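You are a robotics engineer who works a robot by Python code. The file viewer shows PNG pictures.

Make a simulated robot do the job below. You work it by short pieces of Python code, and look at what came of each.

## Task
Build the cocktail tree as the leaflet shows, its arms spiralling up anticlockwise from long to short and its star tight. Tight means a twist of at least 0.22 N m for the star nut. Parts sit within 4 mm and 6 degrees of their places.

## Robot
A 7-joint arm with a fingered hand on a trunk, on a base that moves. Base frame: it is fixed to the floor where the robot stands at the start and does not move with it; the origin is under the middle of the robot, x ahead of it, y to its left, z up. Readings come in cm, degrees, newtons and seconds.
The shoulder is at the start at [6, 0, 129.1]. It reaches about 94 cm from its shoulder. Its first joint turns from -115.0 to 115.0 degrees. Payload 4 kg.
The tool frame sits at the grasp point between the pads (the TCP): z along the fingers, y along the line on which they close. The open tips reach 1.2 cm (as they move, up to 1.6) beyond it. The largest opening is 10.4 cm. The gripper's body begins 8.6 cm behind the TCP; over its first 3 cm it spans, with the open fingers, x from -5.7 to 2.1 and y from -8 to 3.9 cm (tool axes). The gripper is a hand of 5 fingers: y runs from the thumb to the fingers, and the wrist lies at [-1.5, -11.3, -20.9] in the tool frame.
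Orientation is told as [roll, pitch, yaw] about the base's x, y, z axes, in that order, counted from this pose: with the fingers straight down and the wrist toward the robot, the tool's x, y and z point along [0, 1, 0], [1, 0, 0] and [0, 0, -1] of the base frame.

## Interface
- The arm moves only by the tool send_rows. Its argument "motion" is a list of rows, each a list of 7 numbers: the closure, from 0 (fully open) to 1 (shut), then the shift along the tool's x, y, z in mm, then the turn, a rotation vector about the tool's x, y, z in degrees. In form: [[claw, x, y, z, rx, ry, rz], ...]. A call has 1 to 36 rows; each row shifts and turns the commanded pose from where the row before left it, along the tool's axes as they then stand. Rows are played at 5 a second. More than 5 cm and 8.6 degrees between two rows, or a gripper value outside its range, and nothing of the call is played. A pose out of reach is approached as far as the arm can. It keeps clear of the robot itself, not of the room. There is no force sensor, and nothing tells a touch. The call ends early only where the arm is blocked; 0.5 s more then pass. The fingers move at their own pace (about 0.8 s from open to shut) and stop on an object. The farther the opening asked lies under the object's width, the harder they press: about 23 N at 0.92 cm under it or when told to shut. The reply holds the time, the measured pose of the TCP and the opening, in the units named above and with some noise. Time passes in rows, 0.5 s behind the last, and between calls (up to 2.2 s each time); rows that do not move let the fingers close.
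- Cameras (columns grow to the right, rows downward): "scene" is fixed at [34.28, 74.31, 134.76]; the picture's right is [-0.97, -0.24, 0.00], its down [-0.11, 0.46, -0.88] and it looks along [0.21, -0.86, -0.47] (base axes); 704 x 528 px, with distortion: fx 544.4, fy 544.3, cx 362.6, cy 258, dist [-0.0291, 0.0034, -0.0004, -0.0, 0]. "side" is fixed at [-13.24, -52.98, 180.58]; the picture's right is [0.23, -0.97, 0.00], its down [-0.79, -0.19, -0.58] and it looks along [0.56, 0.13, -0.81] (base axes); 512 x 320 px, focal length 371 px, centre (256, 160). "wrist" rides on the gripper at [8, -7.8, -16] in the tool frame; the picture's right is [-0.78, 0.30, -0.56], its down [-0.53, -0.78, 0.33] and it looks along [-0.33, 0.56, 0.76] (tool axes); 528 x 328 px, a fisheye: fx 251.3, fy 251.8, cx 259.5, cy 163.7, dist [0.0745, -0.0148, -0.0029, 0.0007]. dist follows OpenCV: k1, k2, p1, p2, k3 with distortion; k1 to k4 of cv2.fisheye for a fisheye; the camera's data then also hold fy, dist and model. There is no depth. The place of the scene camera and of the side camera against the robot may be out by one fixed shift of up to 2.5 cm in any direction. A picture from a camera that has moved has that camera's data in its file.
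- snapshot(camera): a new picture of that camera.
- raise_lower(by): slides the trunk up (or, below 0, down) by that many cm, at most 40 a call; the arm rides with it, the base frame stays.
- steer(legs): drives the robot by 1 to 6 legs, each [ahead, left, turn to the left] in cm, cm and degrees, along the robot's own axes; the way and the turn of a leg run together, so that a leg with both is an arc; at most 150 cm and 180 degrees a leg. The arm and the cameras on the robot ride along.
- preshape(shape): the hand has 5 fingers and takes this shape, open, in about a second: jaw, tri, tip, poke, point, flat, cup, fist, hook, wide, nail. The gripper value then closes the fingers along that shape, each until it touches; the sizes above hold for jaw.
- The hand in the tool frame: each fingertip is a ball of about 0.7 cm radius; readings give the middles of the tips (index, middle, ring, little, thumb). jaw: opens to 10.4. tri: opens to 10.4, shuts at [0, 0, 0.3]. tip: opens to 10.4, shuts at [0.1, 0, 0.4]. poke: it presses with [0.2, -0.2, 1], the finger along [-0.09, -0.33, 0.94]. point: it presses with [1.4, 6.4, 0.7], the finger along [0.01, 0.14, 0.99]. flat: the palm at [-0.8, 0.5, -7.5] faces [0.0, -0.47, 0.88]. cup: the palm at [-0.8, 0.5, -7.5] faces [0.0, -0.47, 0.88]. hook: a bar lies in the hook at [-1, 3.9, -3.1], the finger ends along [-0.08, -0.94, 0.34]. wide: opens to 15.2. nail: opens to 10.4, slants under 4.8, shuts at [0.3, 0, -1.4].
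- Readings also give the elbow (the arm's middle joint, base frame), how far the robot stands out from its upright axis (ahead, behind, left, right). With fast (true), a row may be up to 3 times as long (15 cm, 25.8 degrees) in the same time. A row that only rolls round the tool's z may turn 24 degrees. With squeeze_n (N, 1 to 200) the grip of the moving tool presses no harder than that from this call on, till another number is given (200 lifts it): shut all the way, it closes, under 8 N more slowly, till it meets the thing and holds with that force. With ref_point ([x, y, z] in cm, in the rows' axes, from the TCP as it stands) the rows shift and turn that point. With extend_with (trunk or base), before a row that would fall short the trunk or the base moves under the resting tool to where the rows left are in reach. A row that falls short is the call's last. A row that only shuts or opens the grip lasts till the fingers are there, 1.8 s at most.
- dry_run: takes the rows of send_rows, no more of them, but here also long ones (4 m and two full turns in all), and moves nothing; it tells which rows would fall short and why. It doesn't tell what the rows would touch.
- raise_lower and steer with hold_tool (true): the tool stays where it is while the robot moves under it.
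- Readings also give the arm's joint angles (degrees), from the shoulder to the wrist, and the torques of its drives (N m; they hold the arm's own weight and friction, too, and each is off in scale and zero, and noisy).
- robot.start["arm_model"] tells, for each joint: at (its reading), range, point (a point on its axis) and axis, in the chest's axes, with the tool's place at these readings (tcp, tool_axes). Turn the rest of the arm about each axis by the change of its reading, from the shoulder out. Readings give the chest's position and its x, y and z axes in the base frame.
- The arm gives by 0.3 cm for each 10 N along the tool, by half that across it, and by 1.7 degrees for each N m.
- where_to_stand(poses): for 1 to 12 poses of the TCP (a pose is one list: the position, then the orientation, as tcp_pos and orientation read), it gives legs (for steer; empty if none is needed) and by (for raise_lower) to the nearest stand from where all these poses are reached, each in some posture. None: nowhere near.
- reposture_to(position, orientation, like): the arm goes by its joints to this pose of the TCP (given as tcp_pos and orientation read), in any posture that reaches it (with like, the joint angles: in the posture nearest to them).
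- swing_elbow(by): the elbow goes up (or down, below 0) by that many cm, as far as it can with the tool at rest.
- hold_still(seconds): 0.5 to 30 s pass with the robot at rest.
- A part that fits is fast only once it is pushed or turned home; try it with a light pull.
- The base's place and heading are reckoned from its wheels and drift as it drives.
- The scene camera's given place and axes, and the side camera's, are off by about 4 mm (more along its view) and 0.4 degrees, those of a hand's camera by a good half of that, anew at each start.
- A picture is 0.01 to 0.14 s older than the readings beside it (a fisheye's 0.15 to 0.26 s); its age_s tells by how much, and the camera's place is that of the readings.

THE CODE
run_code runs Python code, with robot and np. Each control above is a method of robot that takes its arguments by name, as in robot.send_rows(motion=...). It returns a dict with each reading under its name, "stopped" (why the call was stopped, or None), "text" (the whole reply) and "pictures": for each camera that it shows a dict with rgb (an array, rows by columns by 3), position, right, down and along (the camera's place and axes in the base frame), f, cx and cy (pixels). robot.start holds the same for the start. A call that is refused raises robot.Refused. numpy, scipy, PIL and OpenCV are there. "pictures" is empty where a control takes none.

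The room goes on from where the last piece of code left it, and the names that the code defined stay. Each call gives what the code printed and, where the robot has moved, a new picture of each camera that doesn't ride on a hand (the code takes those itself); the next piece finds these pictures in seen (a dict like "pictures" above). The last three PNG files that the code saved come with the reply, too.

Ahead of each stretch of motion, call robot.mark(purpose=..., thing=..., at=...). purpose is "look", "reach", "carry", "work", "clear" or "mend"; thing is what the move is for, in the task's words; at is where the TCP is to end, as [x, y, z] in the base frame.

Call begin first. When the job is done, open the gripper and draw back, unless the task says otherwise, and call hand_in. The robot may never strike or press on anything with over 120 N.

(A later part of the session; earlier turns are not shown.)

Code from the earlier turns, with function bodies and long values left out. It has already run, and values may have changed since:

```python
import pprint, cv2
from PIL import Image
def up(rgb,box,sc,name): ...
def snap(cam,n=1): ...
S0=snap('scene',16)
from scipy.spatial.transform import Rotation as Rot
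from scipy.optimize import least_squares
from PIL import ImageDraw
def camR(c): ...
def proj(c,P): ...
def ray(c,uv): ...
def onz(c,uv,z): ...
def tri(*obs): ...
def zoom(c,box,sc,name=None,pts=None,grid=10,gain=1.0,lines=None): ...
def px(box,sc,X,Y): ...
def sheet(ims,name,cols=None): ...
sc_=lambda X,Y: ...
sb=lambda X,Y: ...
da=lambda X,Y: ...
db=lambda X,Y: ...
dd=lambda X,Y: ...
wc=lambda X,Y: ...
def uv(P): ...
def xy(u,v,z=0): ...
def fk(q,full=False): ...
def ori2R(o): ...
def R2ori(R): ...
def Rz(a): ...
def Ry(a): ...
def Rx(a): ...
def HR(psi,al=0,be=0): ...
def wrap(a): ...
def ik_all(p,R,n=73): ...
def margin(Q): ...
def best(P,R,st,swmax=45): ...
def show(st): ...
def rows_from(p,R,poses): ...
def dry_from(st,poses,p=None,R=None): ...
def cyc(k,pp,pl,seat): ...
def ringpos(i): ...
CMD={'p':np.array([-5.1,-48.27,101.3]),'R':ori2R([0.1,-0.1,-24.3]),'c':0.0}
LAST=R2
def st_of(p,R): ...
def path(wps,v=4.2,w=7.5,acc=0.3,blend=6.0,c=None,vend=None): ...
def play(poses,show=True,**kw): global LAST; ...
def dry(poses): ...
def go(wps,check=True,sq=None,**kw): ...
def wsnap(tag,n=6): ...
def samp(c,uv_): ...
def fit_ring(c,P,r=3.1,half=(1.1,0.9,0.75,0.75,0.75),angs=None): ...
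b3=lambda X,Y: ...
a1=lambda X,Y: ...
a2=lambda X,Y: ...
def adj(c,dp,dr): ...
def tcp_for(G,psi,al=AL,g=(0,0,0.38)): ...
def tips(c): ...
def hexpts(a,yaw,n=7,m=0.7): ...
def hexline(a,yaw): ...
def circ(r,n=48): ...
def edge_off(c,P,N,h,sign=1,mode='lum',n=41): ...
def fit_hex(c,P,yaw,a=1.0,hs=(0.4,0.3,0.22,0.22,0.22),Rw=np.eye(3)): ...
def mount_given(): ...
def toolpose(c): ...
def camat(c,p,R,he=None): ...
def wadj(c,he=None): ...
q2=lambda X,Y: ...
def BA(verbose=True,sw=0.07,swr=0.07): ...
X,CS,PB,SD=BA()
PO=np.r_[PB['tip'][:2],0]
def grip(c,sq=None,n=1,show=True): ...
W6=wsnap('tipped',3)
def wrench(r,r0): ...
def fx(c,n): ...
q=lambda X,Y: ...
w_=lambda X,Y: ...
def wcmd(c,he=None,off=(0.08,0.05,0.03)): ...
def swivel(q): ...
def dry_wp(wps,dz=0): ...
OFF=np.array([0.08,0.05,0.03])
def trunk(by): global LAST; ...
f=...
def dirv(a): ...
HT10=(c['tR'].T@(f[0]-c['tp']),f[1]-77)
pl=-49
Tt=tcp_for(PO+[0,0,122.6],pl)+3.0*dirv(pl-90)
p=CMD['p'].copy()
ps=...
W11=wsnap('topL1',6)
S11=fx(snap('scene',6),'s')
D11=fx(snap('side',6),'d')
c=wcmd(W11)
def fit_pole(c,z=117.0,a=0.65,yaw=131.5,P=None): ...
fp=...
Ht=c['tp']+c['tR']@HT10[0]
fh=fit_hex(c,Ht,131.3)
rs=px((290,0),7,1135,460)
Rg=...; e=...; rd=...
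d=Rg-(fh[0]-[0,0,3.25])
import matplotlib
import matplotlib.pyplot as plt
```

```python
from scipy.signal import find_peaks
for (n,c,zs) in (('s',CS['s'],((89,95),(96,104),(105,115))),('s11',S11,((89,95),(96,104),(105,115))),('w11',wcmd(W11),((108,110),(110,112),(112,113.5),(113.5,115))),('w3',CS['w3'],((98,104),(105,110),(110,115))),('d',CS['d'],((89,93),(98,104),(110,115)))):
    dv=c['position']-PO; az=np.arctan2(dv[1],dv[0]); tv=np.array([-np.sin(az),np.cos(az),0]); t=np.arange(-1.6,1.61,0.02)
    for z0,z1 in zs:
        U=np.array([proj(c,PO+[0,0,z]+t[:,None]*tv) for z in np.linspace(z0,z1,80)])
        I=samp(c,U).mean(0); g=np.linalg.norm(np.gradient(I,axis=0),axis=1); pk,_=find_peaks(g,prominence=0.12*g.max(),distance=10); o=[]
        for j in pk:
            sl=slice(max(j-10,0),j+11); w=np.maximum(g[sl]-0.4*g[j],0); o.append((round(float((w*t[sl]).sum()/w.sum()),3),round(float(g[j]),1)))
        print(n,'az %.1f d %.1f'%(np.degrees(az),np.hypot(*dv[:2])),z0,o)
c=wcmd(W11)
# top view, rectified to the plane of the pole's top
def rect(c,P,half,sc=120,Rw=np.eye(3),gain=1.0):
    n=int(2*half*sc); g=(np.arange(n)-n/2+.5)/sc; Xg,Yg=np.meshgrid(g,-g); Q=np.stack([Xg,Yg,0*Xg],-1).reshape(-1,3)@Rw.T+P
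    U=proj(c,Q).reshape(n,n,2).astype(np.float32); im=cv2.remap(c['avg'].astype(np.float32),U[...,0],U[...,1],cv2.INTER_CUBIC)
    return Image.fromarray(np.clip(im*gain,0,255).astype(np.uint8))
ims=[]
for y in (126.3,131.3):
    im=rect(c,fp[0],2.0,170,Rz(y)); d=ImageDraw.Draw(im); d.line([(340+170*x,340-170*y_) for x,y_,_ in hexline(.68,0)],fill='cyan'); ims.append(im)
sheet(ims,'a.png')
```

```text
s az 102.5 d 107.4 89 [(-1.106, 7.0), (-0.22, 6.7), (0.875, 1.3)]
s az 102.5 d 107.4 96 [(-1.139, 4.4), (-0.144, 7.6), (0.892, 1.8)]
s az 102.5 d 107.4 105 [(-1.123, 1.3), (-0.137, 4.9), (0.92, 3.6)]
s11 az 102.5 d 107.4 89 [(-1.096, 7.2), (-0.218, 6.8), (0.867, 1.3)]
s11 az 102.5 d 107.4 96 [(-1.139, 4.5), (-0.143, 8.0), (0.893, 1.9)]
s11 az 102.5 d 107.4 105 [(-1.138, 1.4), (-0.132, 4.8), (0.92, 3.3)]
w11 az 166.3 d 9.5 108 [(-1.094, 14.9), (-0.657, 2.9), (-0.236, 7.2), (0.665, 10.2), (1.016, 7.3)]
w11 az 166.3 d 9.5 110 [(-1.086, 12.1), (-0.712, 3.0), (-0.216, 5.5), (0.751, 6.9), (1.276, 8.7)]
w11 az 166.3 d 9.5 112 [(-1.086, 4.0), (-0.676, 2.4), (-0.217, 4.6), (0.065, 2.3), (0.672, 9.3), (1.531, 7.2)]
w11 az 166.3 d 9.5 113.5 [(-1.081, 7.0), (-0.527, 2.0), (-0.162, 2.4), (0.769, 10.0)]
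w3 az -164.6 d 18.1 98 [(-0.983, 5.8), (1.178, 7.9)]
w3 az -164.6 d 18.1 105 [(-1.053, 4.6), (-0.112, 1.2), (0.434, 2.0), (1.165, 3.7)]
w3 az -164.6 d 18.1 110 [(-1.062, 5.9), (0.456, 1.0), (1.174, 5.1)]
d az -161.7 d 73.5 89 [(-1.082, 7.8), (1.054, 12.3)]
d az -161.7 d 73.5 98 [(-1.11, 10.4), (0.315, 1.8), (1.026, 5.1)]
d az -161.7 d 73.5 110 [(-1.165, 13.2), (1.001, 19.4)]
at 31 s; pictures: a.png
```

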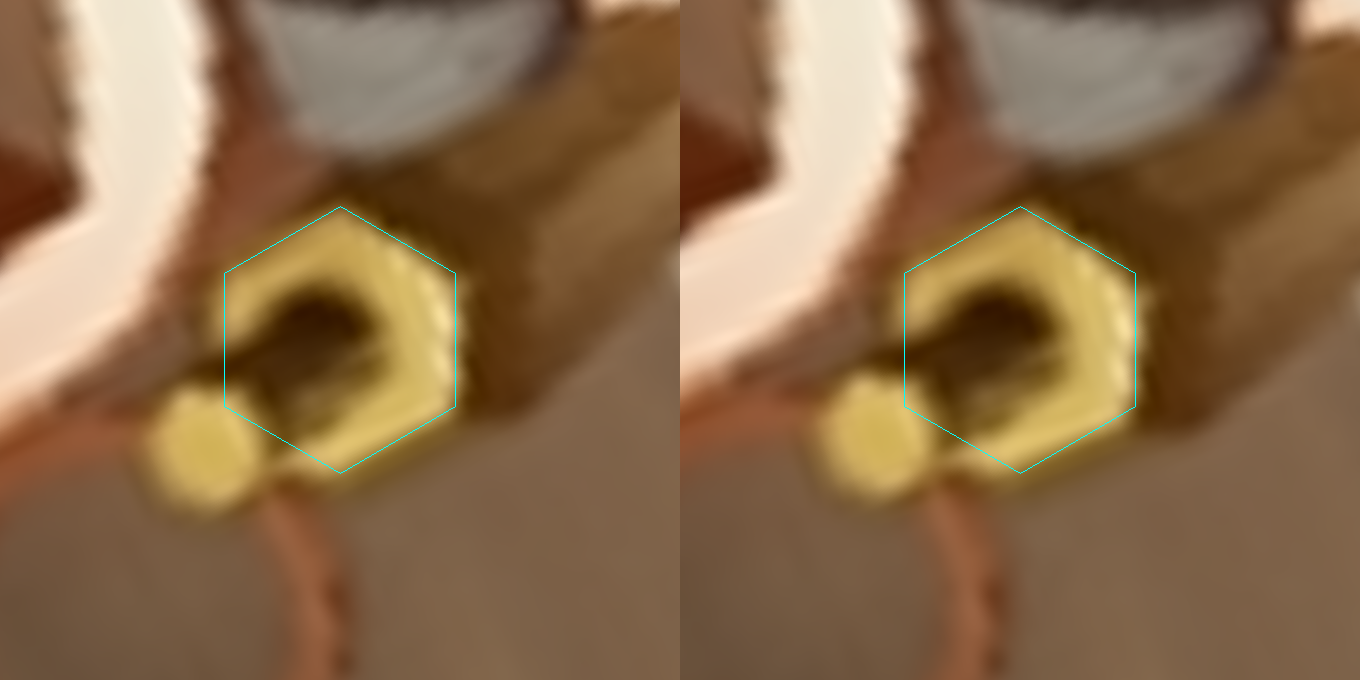

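```python
TH1=126.3; ZH=117.05; ZTIP=119.18; HH=3.5
def fit_arm(c,Ht,Rw,L=None,rings=(),a0=1.03,verbose=True,bottom=True):
    """Ht: hub top centre, Rw: arm axes (x along the bar). rings: [(camera,pixel)]"""
    Ht=np.array(Ht,float); H0=Ht.copy(); R0=Rw.copy()
    for h in (0.3,0.22,0.18,0.15,0.15):
        Q,N=hexpts(a0,0); off,g=edge_off(c,Ht+Q@Rw.T,N@Rw.T,h); ok=g>0.25*np.median(g)
        sets=[(Q[ok],N[ok],off[ok],0.025)]
        if bottom:
            v=Rw.T@(Ht-c['position']); sh=v[:2]/v[2]*HH   # where the bottom edge shows in the top plane
            Qb,Nb=hexpts(a0,0,9,0.85); Qb=Qb-[0,0,HH]; cc=Rw.T@(c['position']-Ht); Qt=Qb+(cc-Qb)*(HH/(cc[2]+HH))
            n6=hexpts(1,0,1)[1]; vis=(Qt@n6.T).max(1)<a0-0.2
            if vis.sum()>2:
                ob,gb=edge_off(c,Ht+Qb[vis]@Rw.T,Nb[vis]@Rw.T,max(h,0.2),mode='col'); sets.append((Qb[vis],Nb[vis],ob,0.05))
        meas=[(Q_,proj(c,Ht+(Q_+N_*o[:,None])@Rw.T),N_,sg) for Q_,N_,o,sg in sets]
        def f(x):
            R=Rot.from_rotvec(np.radians(x[3:6])).as_matrix()@Rw; P=Ht+x[:3]; res=[]
            for Q_,U,N_,sg in meas:
                d=ray(c,U)@R; o=R.T@(c['position']-P); t=(Q_[:,2]-o[2])/d[:,2]; X_=o+d*t[:,None]
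                res.append((((X_-Q_)*N_).sum(1)-x[6])/sg)
            res.append([(P[2]-H0[2])/0.05,x[6]/0.05]); res.append(Rot.from_matrix(R@R0.T).as_rotvec(degrees=True)/6)
            for cam,u in rings: res.append((proj(cam,P+R@[L,0,-3.27])[0]-u)/0.5)
            return np.concatenate(res)
        s=least_squares(f,np.zeros(7),loss='soft_l1'); Ht=Ht+s.x[:3]; Rw=Rot.from_rotvec(np.radians(s.x[3:6])).as_matrix()@Rw
    e=Rot.from_matrix(Rw).as_euler('ZYX',degrees=True)
    if verbose: print('hub top',Ht,'yaw,droop,roll',e,'da %.3f cost %.1f n %d'%(s.x[6],s.cost,len(s.fun)))
    return Ht,Rw
def armlines(c,Ht,Rw,L):
    return [proj(c,Ht+q@Rw.T) for q in (hexline(1.03,0),hexline(1.03,0)-[0,0,HH],circ(1.6),circ(3.15)+[L,0,-3.27],np.array([[x,0,-3.05] for x in np.linspace(1.6,L-3.15,8)]))]
c=wcmd(W11)
A1=fit_arm(c,fh[0],Rz(131.5))
A2=fit_arm(c,fh[0],Rz(131.5),16.9,[(S11,rs),(D11,rd)])
def place_pose(c,A,Htgt,theta):
    """commanded pose that puts the hub top at Htgt, level, the bar along theta"""
    Ht,Rw=A; dR=Rz(theta)@Rw.T
    return np.array(Htgt)+dR@(c['cp']-Ht), dR@c['cR']
def wp(p,R): s=st_of(p,R); return (s[:3],s[3],s[4],s[5])
PP=np.r_[fp[0][:2],0]
p1,R1_=place_pose(c,A2,PP+[0,0,ZTIP+1.0+HH],TH1); p2,R2_=place_pose(c,A2,PP+[0,0,ZH+0.45+HH],TH1)
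print(wp(p2,R2_))
zoom(c,(200,170,290,300),7,'a.png',lines=armlines(c,*A2,16.9))
```

```text
hub top [ 54.26 -31.49 124.1 ] yaw,droop,roll [131.82   3.84  -0.19] da -0.012 cost 6.3 n 61
hub top [ 54.24 -31.49 124.14] yaw,droop,roll [131.56   3.35  -0.31] da -0.012 cost 9.2 n 65
(array([ 56.53, -30.22, 119.76]), np.float64(-56.58682841749918), np.float64(34.59350397720061), np.float64(4.06278496138089))
at 31 s; pictures: a.png
```

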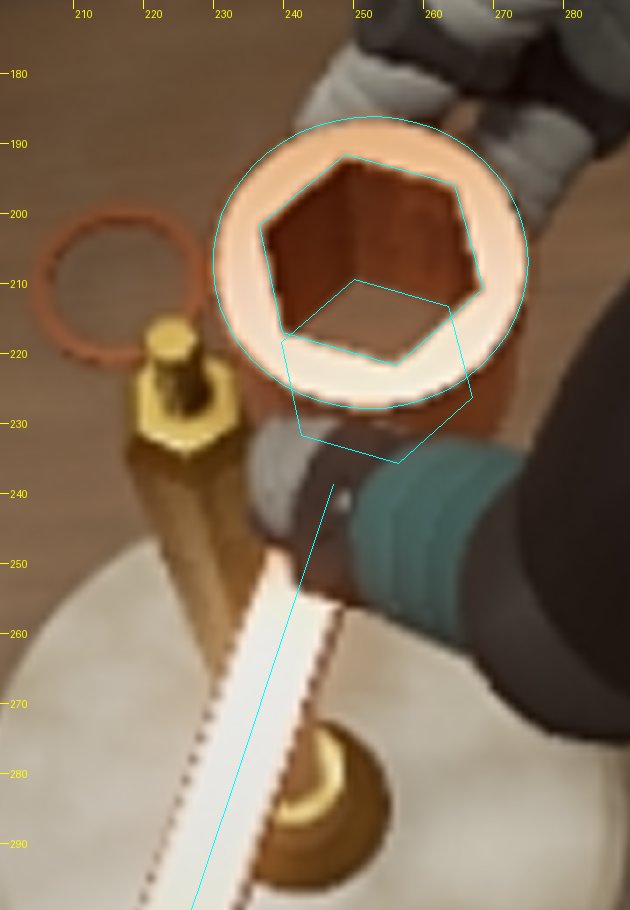

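```python
go([wp(p1,R1_),wp(p2,R2_)],v=1.5,w=3,blend=0.7,acc=0.45)
def heldpose(c,c0,A):
    """carry an arm pose seen from view c0 over to view c"""
    dR=c['tR']@c0['tR'].T; return c['tp']+dR@(A[0]-c0['tp']),dR@A[1]
W12=wsnap('inL1',6); S12=fx(snap('scene',6),'s'); c0=c; c=wcmd(W12)
A3=fit_arm(c,*heldpose(c,c0,A2),bottom=False); print('PP',PP)
sheet([zoom(c,(222,178,282,238),11,lines=armlines(c,*A3,16.9)[:1]+[proj(c,PP+[0,0,ZTIP]+circ(.33)),proj(c,PP+[0,0,ZH]+hexline(.68,TH1))]),zoom(S12,(360,35,420,95),11,gain=1.4,lines=armlines(S12,*A3,16.9))],'a.png')
```

```text
t 32.9 n 7 cmd [ 56.53 -30.22 119.76 -56.59  34.59   4.06] err [ 0.08  0.16 -0.12] [-0.07  0.02  0.08] gap 1.95 
   q [20.1, -4.0, 8.6, 119.1, 37.9, 25.0, 2.5] tq [-2.27, -9.32, 0.28, -6.84, 0.57, -0.87, 0.18] chest z 116.79
{"joints allow a turn about the tool's z of": [0.0, 0.0]}
hub top [ 56.62 -29.83 121.  ] yaw,droop,roll [125.92   0.31   0.64] da -0.014 cost 7.1 n 47
PP [ 56.62 -29.84   0.  ]
at 33 s; pictures: scene, side, a.png
```

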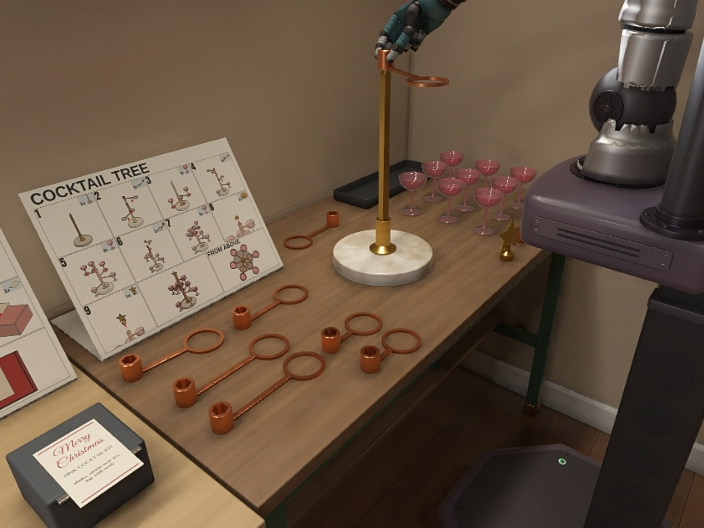

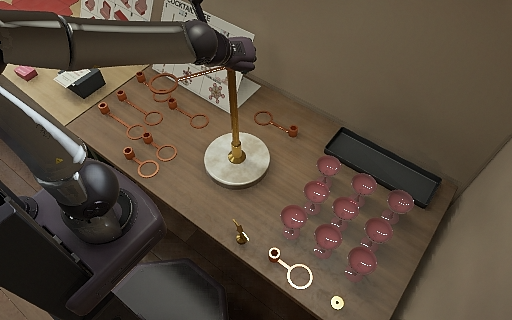

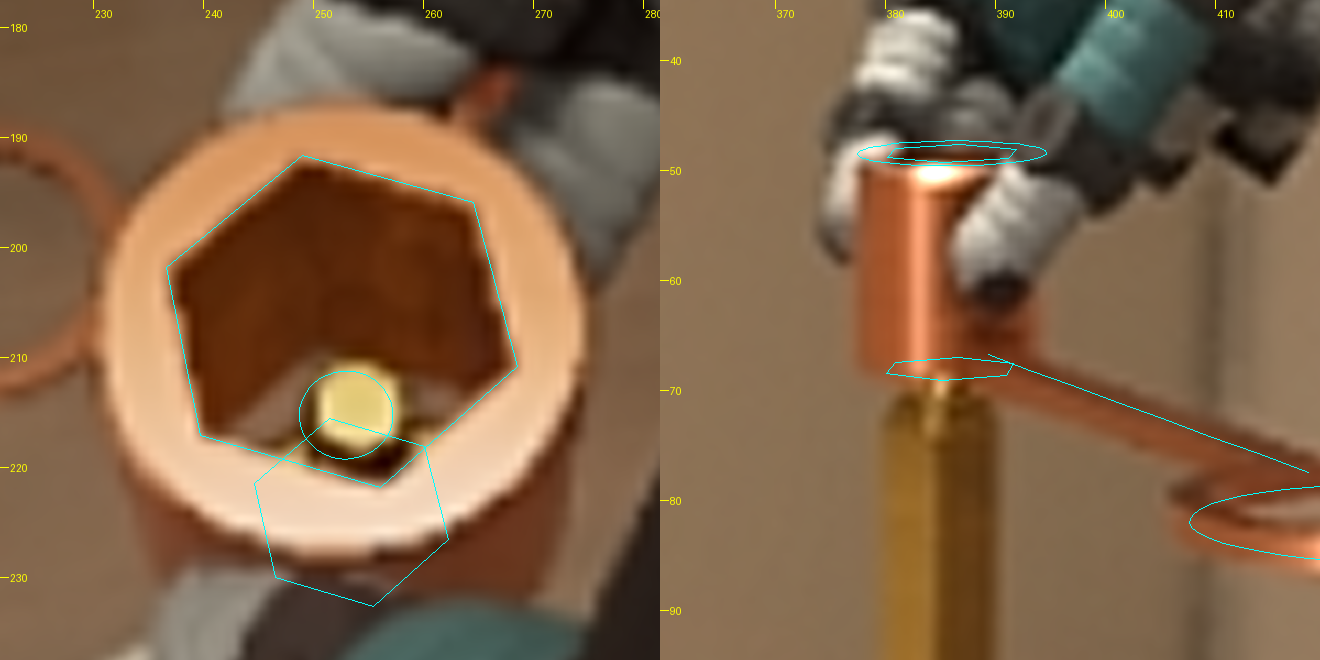

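```python
def stud_px(c,u0,r=7):
    """centre of the bright stud tip near u0"""
    u=np.array(u0,float)
    for i in range(4):
        g=np.arange(-r,r+.1,.25); Xg,Yg=np.meshgrid(g,g); I=samp(c,np.stack([Xg+u[0],Yg+u[1]],-1))
        y=I[...,1]-I[...,2]; m=(Xg**2+Yg**2<=r*r); w=np.clip((y-0.55*y[m].max())/(0.2*y[m].max()),0,1)*m
        u=u+[(w*Xg).sum()/w.sum(),(w*Yg).sum()/w.sum()]; r=5.5
    return u
u=stud_px(c,proj(c,PP+[0,0,ZTIP])[0]); St=onz(c,u,ZTIP); print(u,St, PB['collar'])
corr=np.r_[St[:2]-A3[0][:2],0]; print(corr)
p=CMD['p']+corr; R=CMD['R']
play([(p-[0,0,dz],R,1.0) for dz in (0.2,0.6,1.1,1.7,2.4,3.2,4.0,4.5)]); print(LAST['fingertips'])
W13=wsnap('onL1',4); S13=fx(snap('scene',6),'s'); c0=c; c=wcmd(W13)
sheet([zoom(c,(212,168,292,248),8),zoom(S13,(350,45,430,125),8,gain=1.4,lines=armlines(S13,*heldpose(c,c0,A3),16.9))],'a.png')
zoom(S13,(360,205,405,260),14,'b.png',lines=[proj(S13,PP+[0,0,z]+circ(1.5)) for z in (86.5,)])
```

```text
[254.17 214.23] [ 56.64 -29.97 119.18] [ 56.67 -29.81  86.6 ]
[ 0.02 -0.13  0.  ]
t 35.0 n 8 cmd [ 56.55 -30.35 115.26 -56.59  34.59   4.06] err [ 0.1   0.08 -0.18] [-0.07  0.02  0.08] gap 1.94 
   q [18.9, 0.4, 7.7, 123.4, 51.8, 18.5, -12.9] tq [-1.25, -9.9, 0.19, -6.18, 0.51, -0.63, 0.15] chest z 116.79
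{"joints allow a turn about the tool's z of": [0.0, 0.0]}
[[0.88, 1.64, 0.41], [-0.9, 1.77, 0.44], [-2.52, -0.44, -6.54], [-3.69, -0.55, -6.99], [-0.02, -2.16, 0.27]]
at 35 s; pictures: scene, side, a.png, b.png
```

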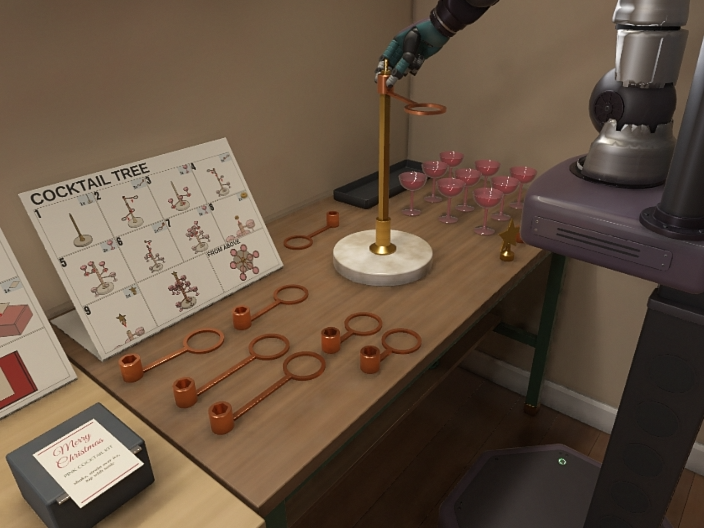

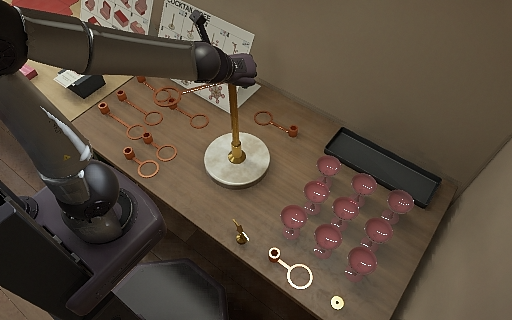

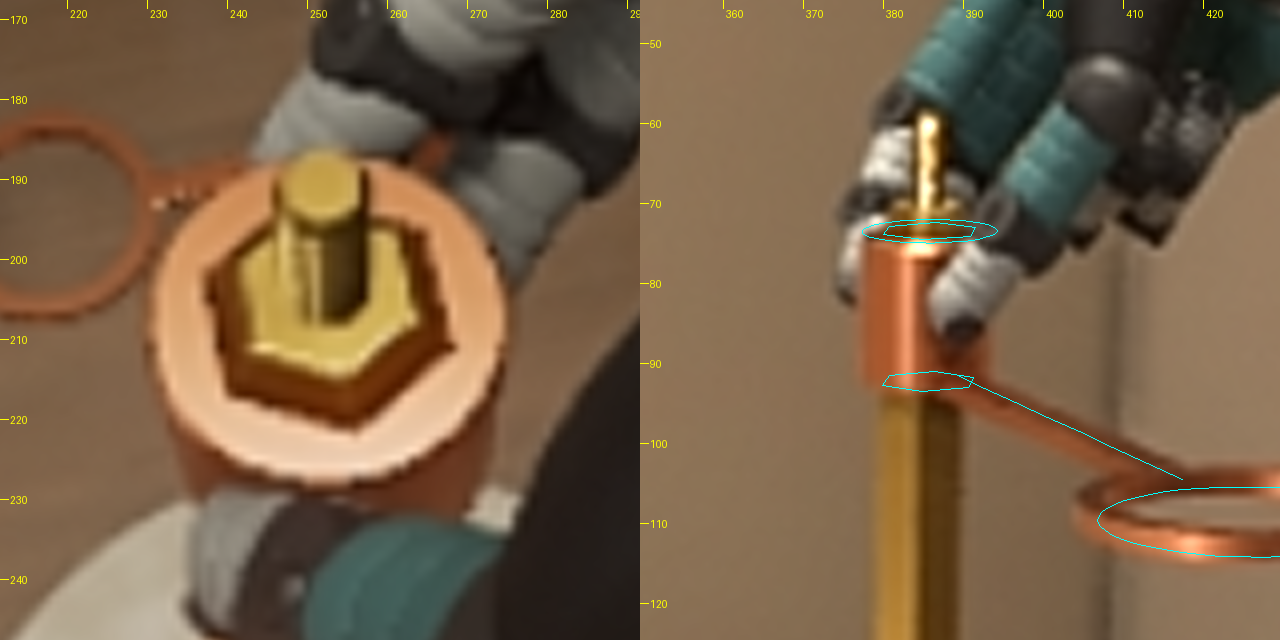

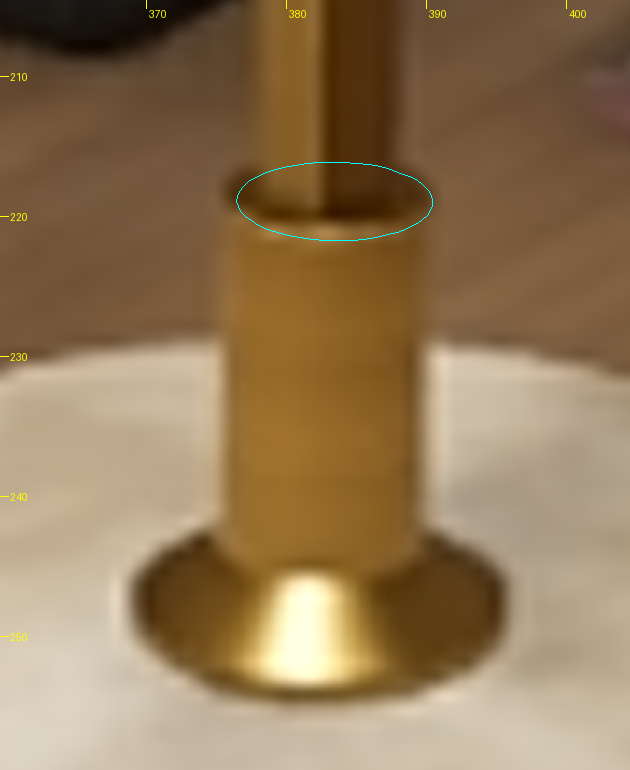

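```python
HH=3.4; ZC=86.55
for z in (96,99,102): print(z,uv(onz(CS['d'],[[161,212],[138,188]],z)),uv(onz(CS['s'],[[523,205],[535,172]],z)))
ch=max(uv(onz(CS['d'],[[161,212]],96))[1],uv(onz(CS['d'],[[138,188]],96))[1]); print(ch)
if ch<-30:
    trunk(-25.3); print(LAST['fingertips'])
    W14=wsnap('lowL1',4); S14=fx(snap('scene',6),'s'); c=wcmd(W14); Ah=heldpose(c,c0,A3); print(Ah[0])
    sheet([zoom(c,(200,110,350,280),4.2),zoom(S14,(350,170,440,260),8,gain=1.4,lines=armlines(S14,*Ah,16.9)[2:3]+[proj(S14,PP+[0,0,ZC]+circ(1.5))])],'a.png')
```

```text
96 [[ -4.29 -34.    96.  ]
 [  5.59 -32.77  96.  ]] [[ -3.37 -29.03  96.  ]
 [-22.34 -23.21  96.  ]]
99 [[ -5.92 -34.74  99.  ]
 [  3.6  -33.55  99.  ]] [[  3.81 -31.83  99.  ]
 [-13.63 -26.49  99.  ]]
102 [[ -7.55 -35.47 102.  ]
 [  1.61 -34.32 102.  ]] [[ 11.   -34.64 102.  ]
 [ -4.92 -29.76 102.  ]]
-32.774243766373445
t 38.5 trunk -25.3 cmd [ 56.55 -30.35  89.96 -56.59  34.59   4.06] err [0.05 0.07 0.03] [-0.07  0.02  0.08] gap 1.94 
   q [14.1, 0.5, 2.9, 123.3, 51.7, 18.5, -12.8] tq [-2.7, -10.08, 0.59, -5.89, 0.59, -0.55, 0.16] chest z 91.41 [-49.5, 49.5] None
[[0.88, 1.64, 0.41], [-0.9, 1.77, 0.44], [-2.52, -0.44, -6.54], [-3.69, -0.55, -6.99], [-0.02, -2.16, 0.27]]
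[ 56.64 -29.97  91.2 ]
at 38 s; pictures: scene, side, a.png
```

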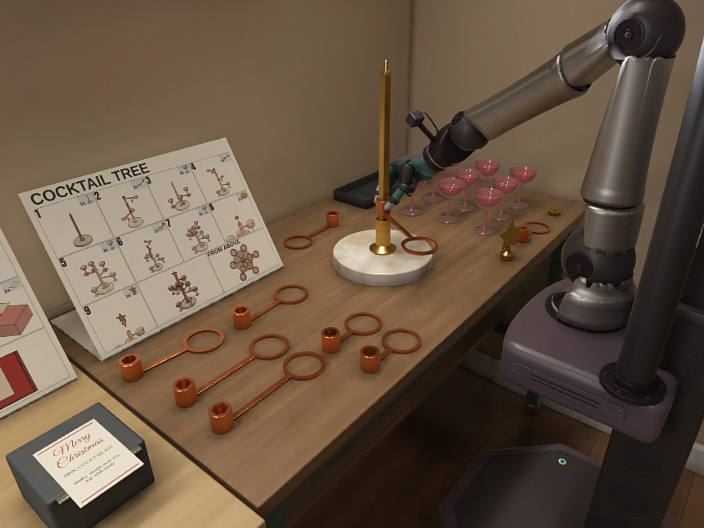

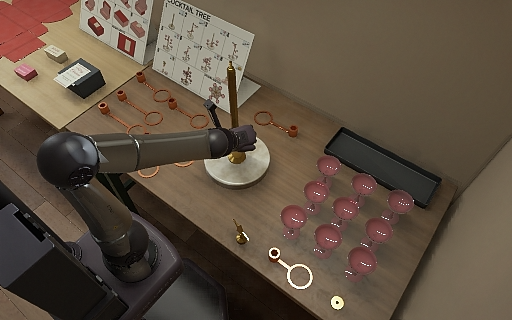

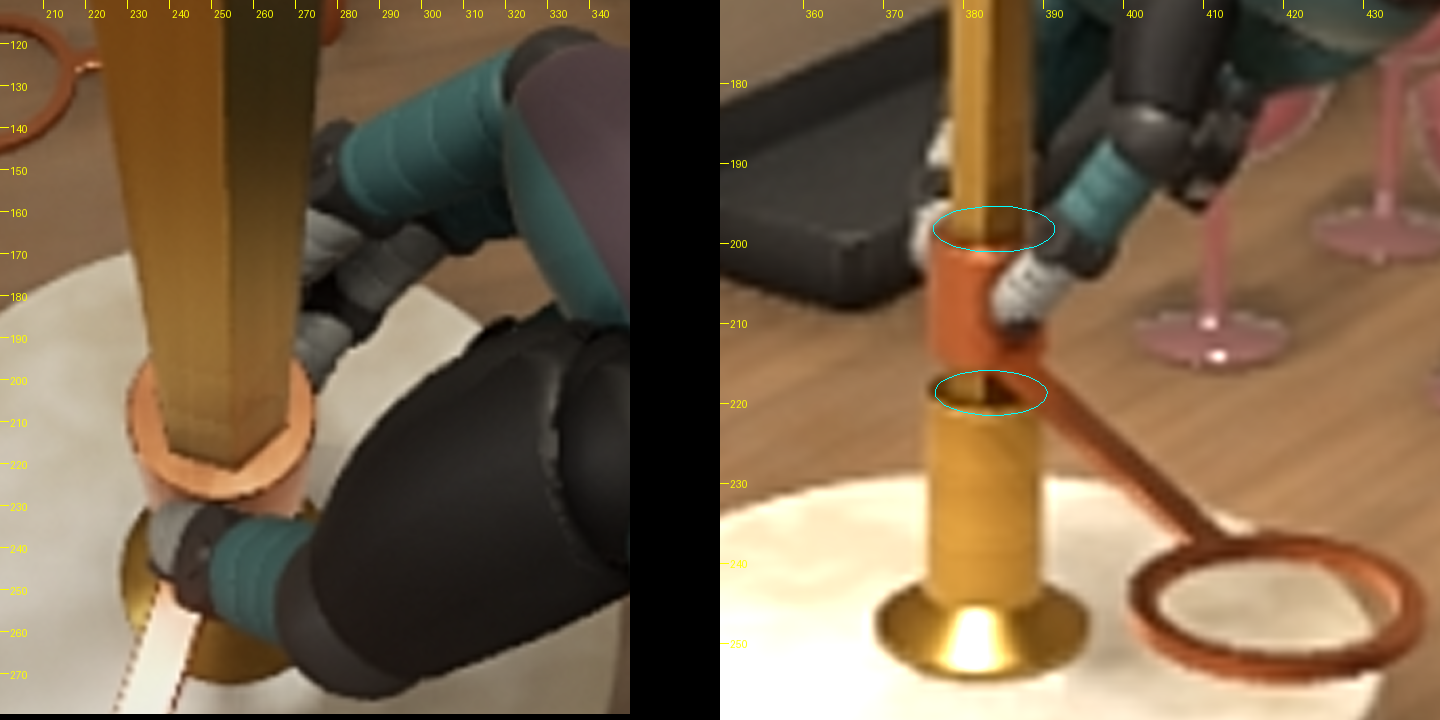

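```python
def fit_pole_edges(c,P,yaw,z0,z1,Rc=1.1,verbose=True):
    P=np.r_[P[:2],0.]; x=np.zeros(4)
    for h in (0.25,0.15,0.12):
        dv=c['position']-P; az=np.degrees(np.arctan2(dv[1],dv[0])); ks=[k for k in range(6) if abs(wrap(yaw+30+60*k-az))<115]
        ang=np.array([wrap(yaw+30+60*k-az) for k in ks]); D=np.hypot(*dv[:2]); tt=Rc*np.sin(np.radians(ang))/(D-Rc*np.cos(np.radians(ang)))
        ks=[k for k,a in zip(ks,ang) if ang[tt.argmin()]<=a<=ang[tt.argmax()]]; M=[]
        for k in ks:
            Q=P+Rc*dirv(yaw+30+60*k)+np.outer(np.linspace(z0,z1,25),[0,0,1]); N=np.tile(dirv(az+90),(25,1))
            U=proj(c,Q); ok=(U[:,1]>3)&(U[:,0]>3)
            off,g=edge_off(c,Q,N,h,mode='col'); ok&=g>0.3*np.median(g[ok]); M.append((k,ray(c,proj(c,Q+N*off[:,None]))[ok]))
        def f(x):
            res=[]
            for k,d in M:
                V=P+np.r_[x[:2],0]+(Rc+x[3])*dirv(yaw+x[2]+30+60*k)-c['position']; res.append((V[0]*d[:,1]-V[1]*d[:,0])/np.hypot(d[:,0],d[:,1])/0.02)
            return np.concatenate(res+[[x[3]/0.02],x[:2]/0.1])
        s=least_squares(f,np.zeros(4),loss='cauchy'); P=P+np.r_[s.x[:2],0]; yaw+=s.x[2]
    if verbose: print('pole',P,'yaw %.2f R %.3f'%(yaw,Rc+s.x[3]),'edges',[(k,len(d)) for k,d in M],'cost %.1f'%s.cost)
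    return P,yaw
for z in ((92,97),(97,102)): fit_pole_edges(c,Ah[0],TH1,*z)
def shift_between(a,b,box):
    x0,y0,x1,y1=box; A=a['avg'][y0:y1,x0:x1].mean(2).astype(np.float32); B=b['avg'][y0:y1,x0:x1].mean(2).astype(np.float32)
    M=np.eye(2,3,dtype=np.float32)
    try: cc,M=cv2.findTransformECC(A,B,M,cv2.MOTION_TRANSLATION,(3,100,1e-6),None,1); return M[:,2].round(2),round(cc,3)
    except Exception as e: return None
print('pole tip shift',shift_between(S0,S14,(372,50,398,90)),'base',shift_between(S0,S14,(325,235,375,290)))
p=CMD['p'].copy(); R=CMD['R']
play([(p-[0,0,dz],R,1.0) for dz in (0.5,1.0,1.3)]); print(LAST['fingertips'])
S15=fx(snap('scene',6),'s'); D15=fx(snap('side',6),'d'); W15=wsnap('seatL1',4)
Rg=PP+[0,0,ZC+.22]+16.9*dirv(TH1); a=fit_ring(S15,Rg); d=a[0]-PP; print(a,np.hypot(*d[:2]),np.degrees(np.arctan2(d[1],d[0])))
zoom(S15,(350,170,440,260),8,'a.png',gain=1.2)
```

```text
pole [ 56.22 -29.69   0.  ] yaw 122.06 R 1.077 edges [(0, 24), (1, 24), (5, 25)] cost 33.2
pole [ 56.33 -29.76   0.  ] yaw 123.82 R 1.095 edges [(0, 25), (1, 24), (5, 25)] cost 14.2
pole tip shift (array([-0.03, -0.06], dtype=float32), 0.994) base (array([-0.  , -0.02], dtype=float32), 1.0)
t 39.4 n 3 cmd [ 56.55 -30.35  88.66 -56.59  34.59   4.06] err [0.07 0.1  0.1 ] [-0.07  0.02 -0.02] gap 1.94 
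   q [14.2, 1.8, 3.1, 124.3, 57.6, 17.0, -18.9] tq [-2.11, -9.82, 1.3, -5.42, 0.41, -0.15, 0.12] chest z 91.42
{"joints allow a turn about the tool's z of": [0.0, 0.0]}
[[0.88, 1.64, 0.41], [-0.9, 1.77, 0.44], [-2.52, -0.44, -6.54], [-3.69, -0.55, -6.99], [-0.07, -2.07, 0.23]]
(array([ 46.64, -16.47,  86.77]), np.float64(3.1917717435194923), np.float64(0.03279848286030152), np.int64(38)) 16.688436694270717 126.72901443672185
at 39 s; pictures: scene, side, a.png
```

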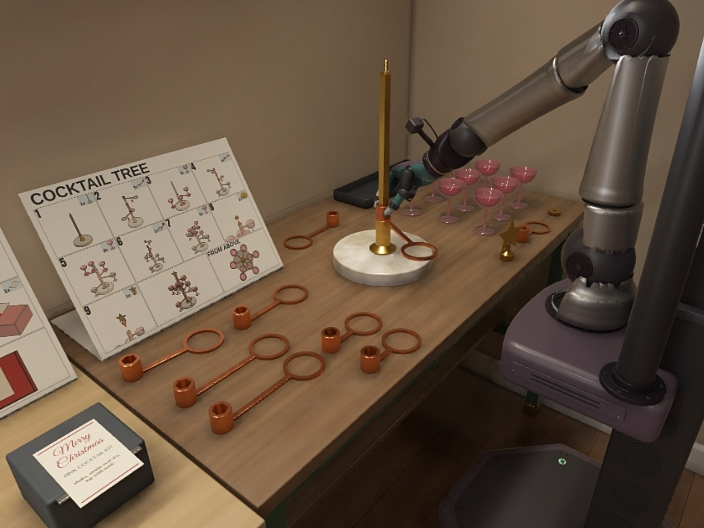

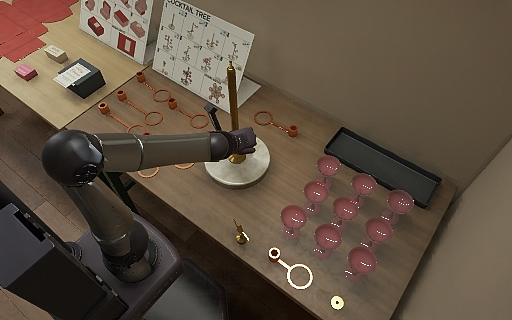

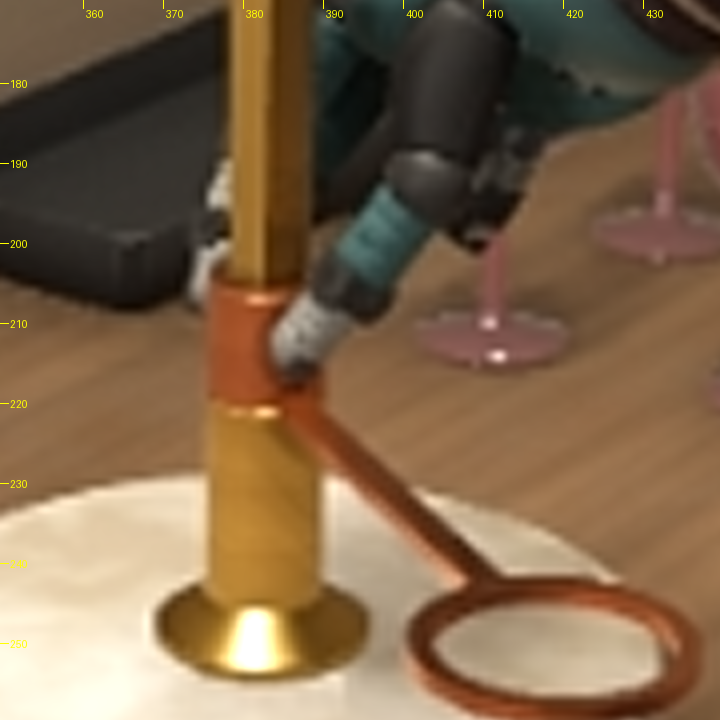

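```python
def pole_az(c,P,yaw,z0,z1,Rc=1.12):
    P=np.r_[P[:2],0.]; dv=c['position']-P; az=np.degrees(np.arctan2(dv[1],dv[0])); D=np.hypot(*dv[:2])
    ang=np.array([wrap(yaw+30+60*k-az) for k in range(6)]); tt=Rc*np.sin(np.radians(ang))/(D-Rc*np.cos(np.radians(ang)))
    ks=sorted([k for k in range(6) if ang[tt.argmin()]<=ang[k]<=ang[tt.argmax()]],key=lambda k:ang[k]); A=[]
    for k in ks:
        Q=P+Rc*dirv(yaw+30+60*k)+np.outer(np.linspace(z0,z1,40),[0,0,1]); N=np.tile(dirv(az+90),(40,1))
        off,g=edge_off(c,Q,N,0.22,mode='col'); d=Q+N*off[:,None]-c['position']; ok=g>0.5*np.median(g); a=np.unwrap(np.arctan2(d[:,1],d[:,0]))[ok]; A.append(np.median(a))
    def f(x):
        V=[P-dirv(az)*0+dirv(az+90)*x[0]+x[2]*dirv(yaw+x[1]+30+60*k)-c['position'] for k in ks]
        return np.radians(wrap(np.degrees([np.arctan2(v[1],v[0])-a for v,a in zip(V,A)])))*D
    s=least_squares(f,[0,0,Rc]); return dict(side=round(s.x[0],3),yaw=round(yaw+s.x[1],2),R=round(s.x[2],3),D=round(D,2),n=len(ks))
for W in (W14,W15):
    c=wcmd(W); Ah=heldpose(c,c0,A3)
    for z in ((1,5),(5,9),(9,12)): print(z,pole_az(c,Ah[0],TH1,Ah[0][2]+z[0],Ah[0][2]+z[1]))
c=wcmd(W13); Ah=heldpose(c,c0,A3)
print(fit_hex(c,Ah[0],TH1)); print(fit_pole(c,z=ZH,P=np.r_[Ah[0][:2],ZH],a=.7,yaw=TH1))
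ims=[]
for y in (126.3,123.3):
    im=rect(c,np.r_[Ah[0][:2],ZH],1.8,190,Rz(y)); d=ImageDraw.Draw(im)
    for a in (.5,.85): d.line([(342+190*x,342-190*y_) for x,y_,_ in hexline(a,0)],fill='cyan')
    ims.append(im)
sheet(ims,'a.png')
```

```text
(1, 5) {'side': np.float64(-0.021), 'yaw': np.float64(123.19), 'R': np.float64(1.172), 'D': np.float64(6.9), 'n': 4}
(5, 9) {'side': np.float64(-0.013), 'yaw': np.float64(124.21), 'R': np.float64(1.164), 'D': np.float64(6.9), 'n': 4}
(9, 12) {'side': np.float64(-0.01), 'yaw': np.float64(124.38), 'R': np.float64(1.16), 'D': np.float64(6.9), 'n': 4}
(1, 5) {'side': np.float64(0.001), 'yaw': np.float64(124.14), 'R': np.float64(1.182), 'D': np.float64(6.9), 'n': 4}
(5, 9) {'side': np.float64(0.007), 'yaw': np.float64(124.16), 'R': np.float64(1.164), 'D': np.float64(6.9), 'n': 4}
(9, 12) {'side': np.float64(0.014), 'yaw': np.float64(124.43), 'R': np.float64(1.166), 'D': np.float64(6.9), 'n': 4}
(array([ 56.64, -29.97, 116.5 ]), np.float64(126.95105788018707), np.float64(1.0261221617979703), np.float64(0.008992433683287676))
(array([ 56.59, -29.93, 117.05]), np.float64(123.877004465049), np.float64(0.6999787899349518), np.float64(0.008974861627606637))
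at 39 s; pictures: a.png
```

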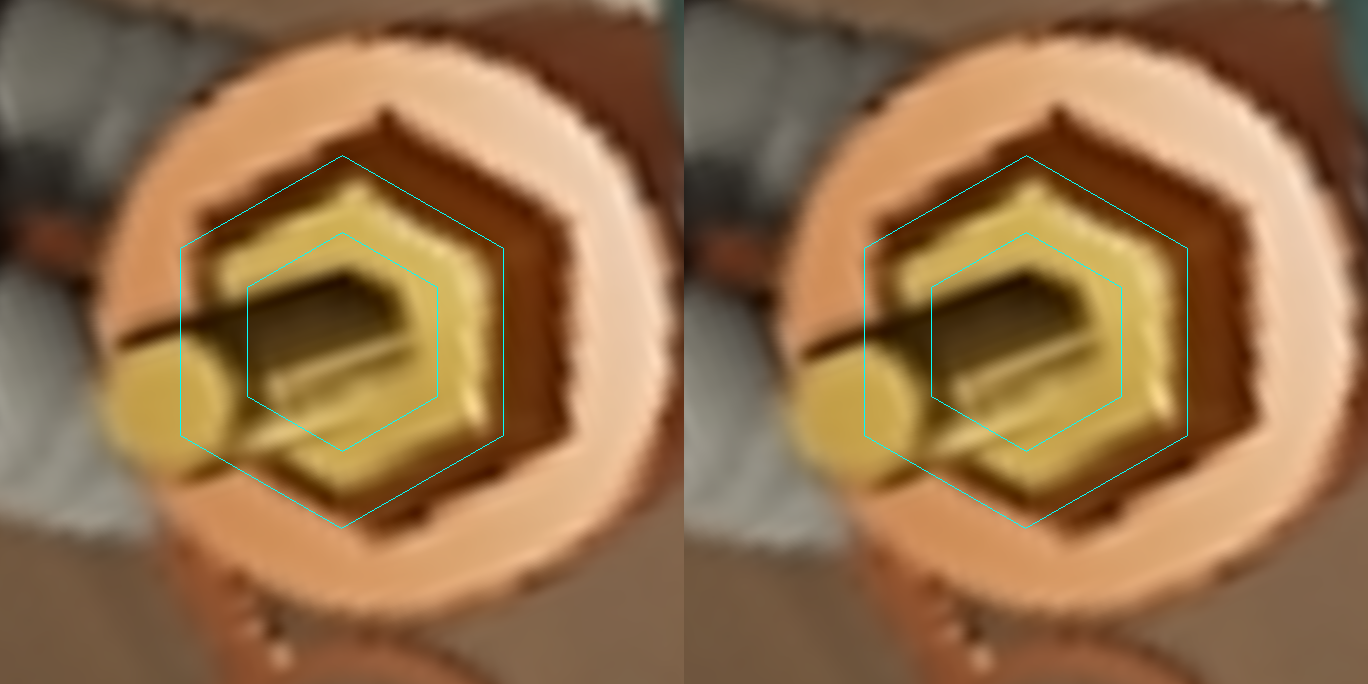

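```python
TH1=124.1
c4=CS['w4']; s4=CS['s']; q2=lambda X,Y:px((190,350),10,X,Y); w_=lambda X,Y:px((0,0),2.8,X,Y)
for n,a,b in (('iMCP',(238,140),(935,358)),('iPIP',(385,490),(800,392)),('iDIP',(518,645),(750,440)),('tIP',(775,195),(678,738)),('mDIP',(410,740),(812,470))):
    P,e=tri((s4,q2(*a)),(c4,w_(*b))); print(n,c4['tR'].T@(P-c4['tp']),e)
c6=wadj(W6); q=lambda X,Y:px((150,320),6,X,Y)
for n,a,b in (('tMCP',(612,398),(790,745)),('tCMC',(495,280),(975,590)),('tmid',(555,335),(870,660)),('iMCP',(372,485),(935,358))):
    P,e=tri((CS['s'],q(*a)),(c6,w_(*b))); print(n,c6['tR'].T@(P-c6['tp']),e)
def turn_about(P,deg,p=None,R=None):
    p=CMD['p'] if p is None else p; R=CMD['R'] if R is None else R; P=np.r_[P[:2],0]; return P+Rz(deg)@(p-P),Rz(deg)@R
ax0=heldpose(wcmd(W15),c0,A3)[0]-OFF
play([(*turn_about(ax0,d),1.0) for d in (-1.3,-2.6)])
S15=fx(snap('scene',6),'s')
PS=PO+[0.1,0.0,0]   # the pole as the scene camera sees it
a=fit_ring(S15,Rg); d=a[0]-PP; print(a,np.hypot(*d[:2]),np.degrees(np.arctan2(d[1],d[0])))
```

```text
iMCP [ 1.16  2.92 -8.06] [array([0.1, 0. ]), array([ 0.3, -0.1])]
iPIP [ 1.33  4.32 -3.69] [array([2. , 0.3]), array([ 3.1, -0.8])]
iDIP [ 1.06  4.04 -1.13] [array([1.3, 0.1]), array([ 1.8, -0.4])]
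tIP [ 0.39 -4.36 -1.8 ] [array([ 2.2, -0.3]), array([ 4.5, -1.1])]
mDIP [-1.19  4.57 -0.79] [array([-0.6, -0.1]), array([-0.8,  0.2])]
tMCP [ 0.14 -4.56 -4.95] [array([-0.6, -0. ]), array([-1.4,  0.3])]
tCMC [ 1.12 -2.78 -9.34] [array([-2. , -0.7]), array([-6.6,  1.4])]
tmid [ 0.91 -3.48 -7.3 ] [array([-1.3, -0.2]), array([-3.9,  0.8])]
iMCP [ 1.17  2.93 -7.99] [array([-0.3, -0.1]), array([-0.7,  0.2])]
t 40.2 n 2 cmd [ 56.54 -30.35  88.66 -59.19  34.59   4.06] err [0.06 0.17 0.09] [ 0.12 -0.09 -0.13] gap 1.94 
   q [13.4, 1.2, 3.3, 125.1, 54.1, 14.6, -12.9] tq [-2.61, -9.6, 0.84, -4.93, 0.1, -0.19, 0.1] chest z 91.42
{"joints allow a turn about the tool's z of": [0.0, 0.0]}
(array([ 47.19, -15.98,  86.77]), np.float64(3.203897237914846), np.float64(0.027036786647167833), np.int64(43)) 16.771143986442194 124.2193782064402
at 40 s; pictures: scene, side
```

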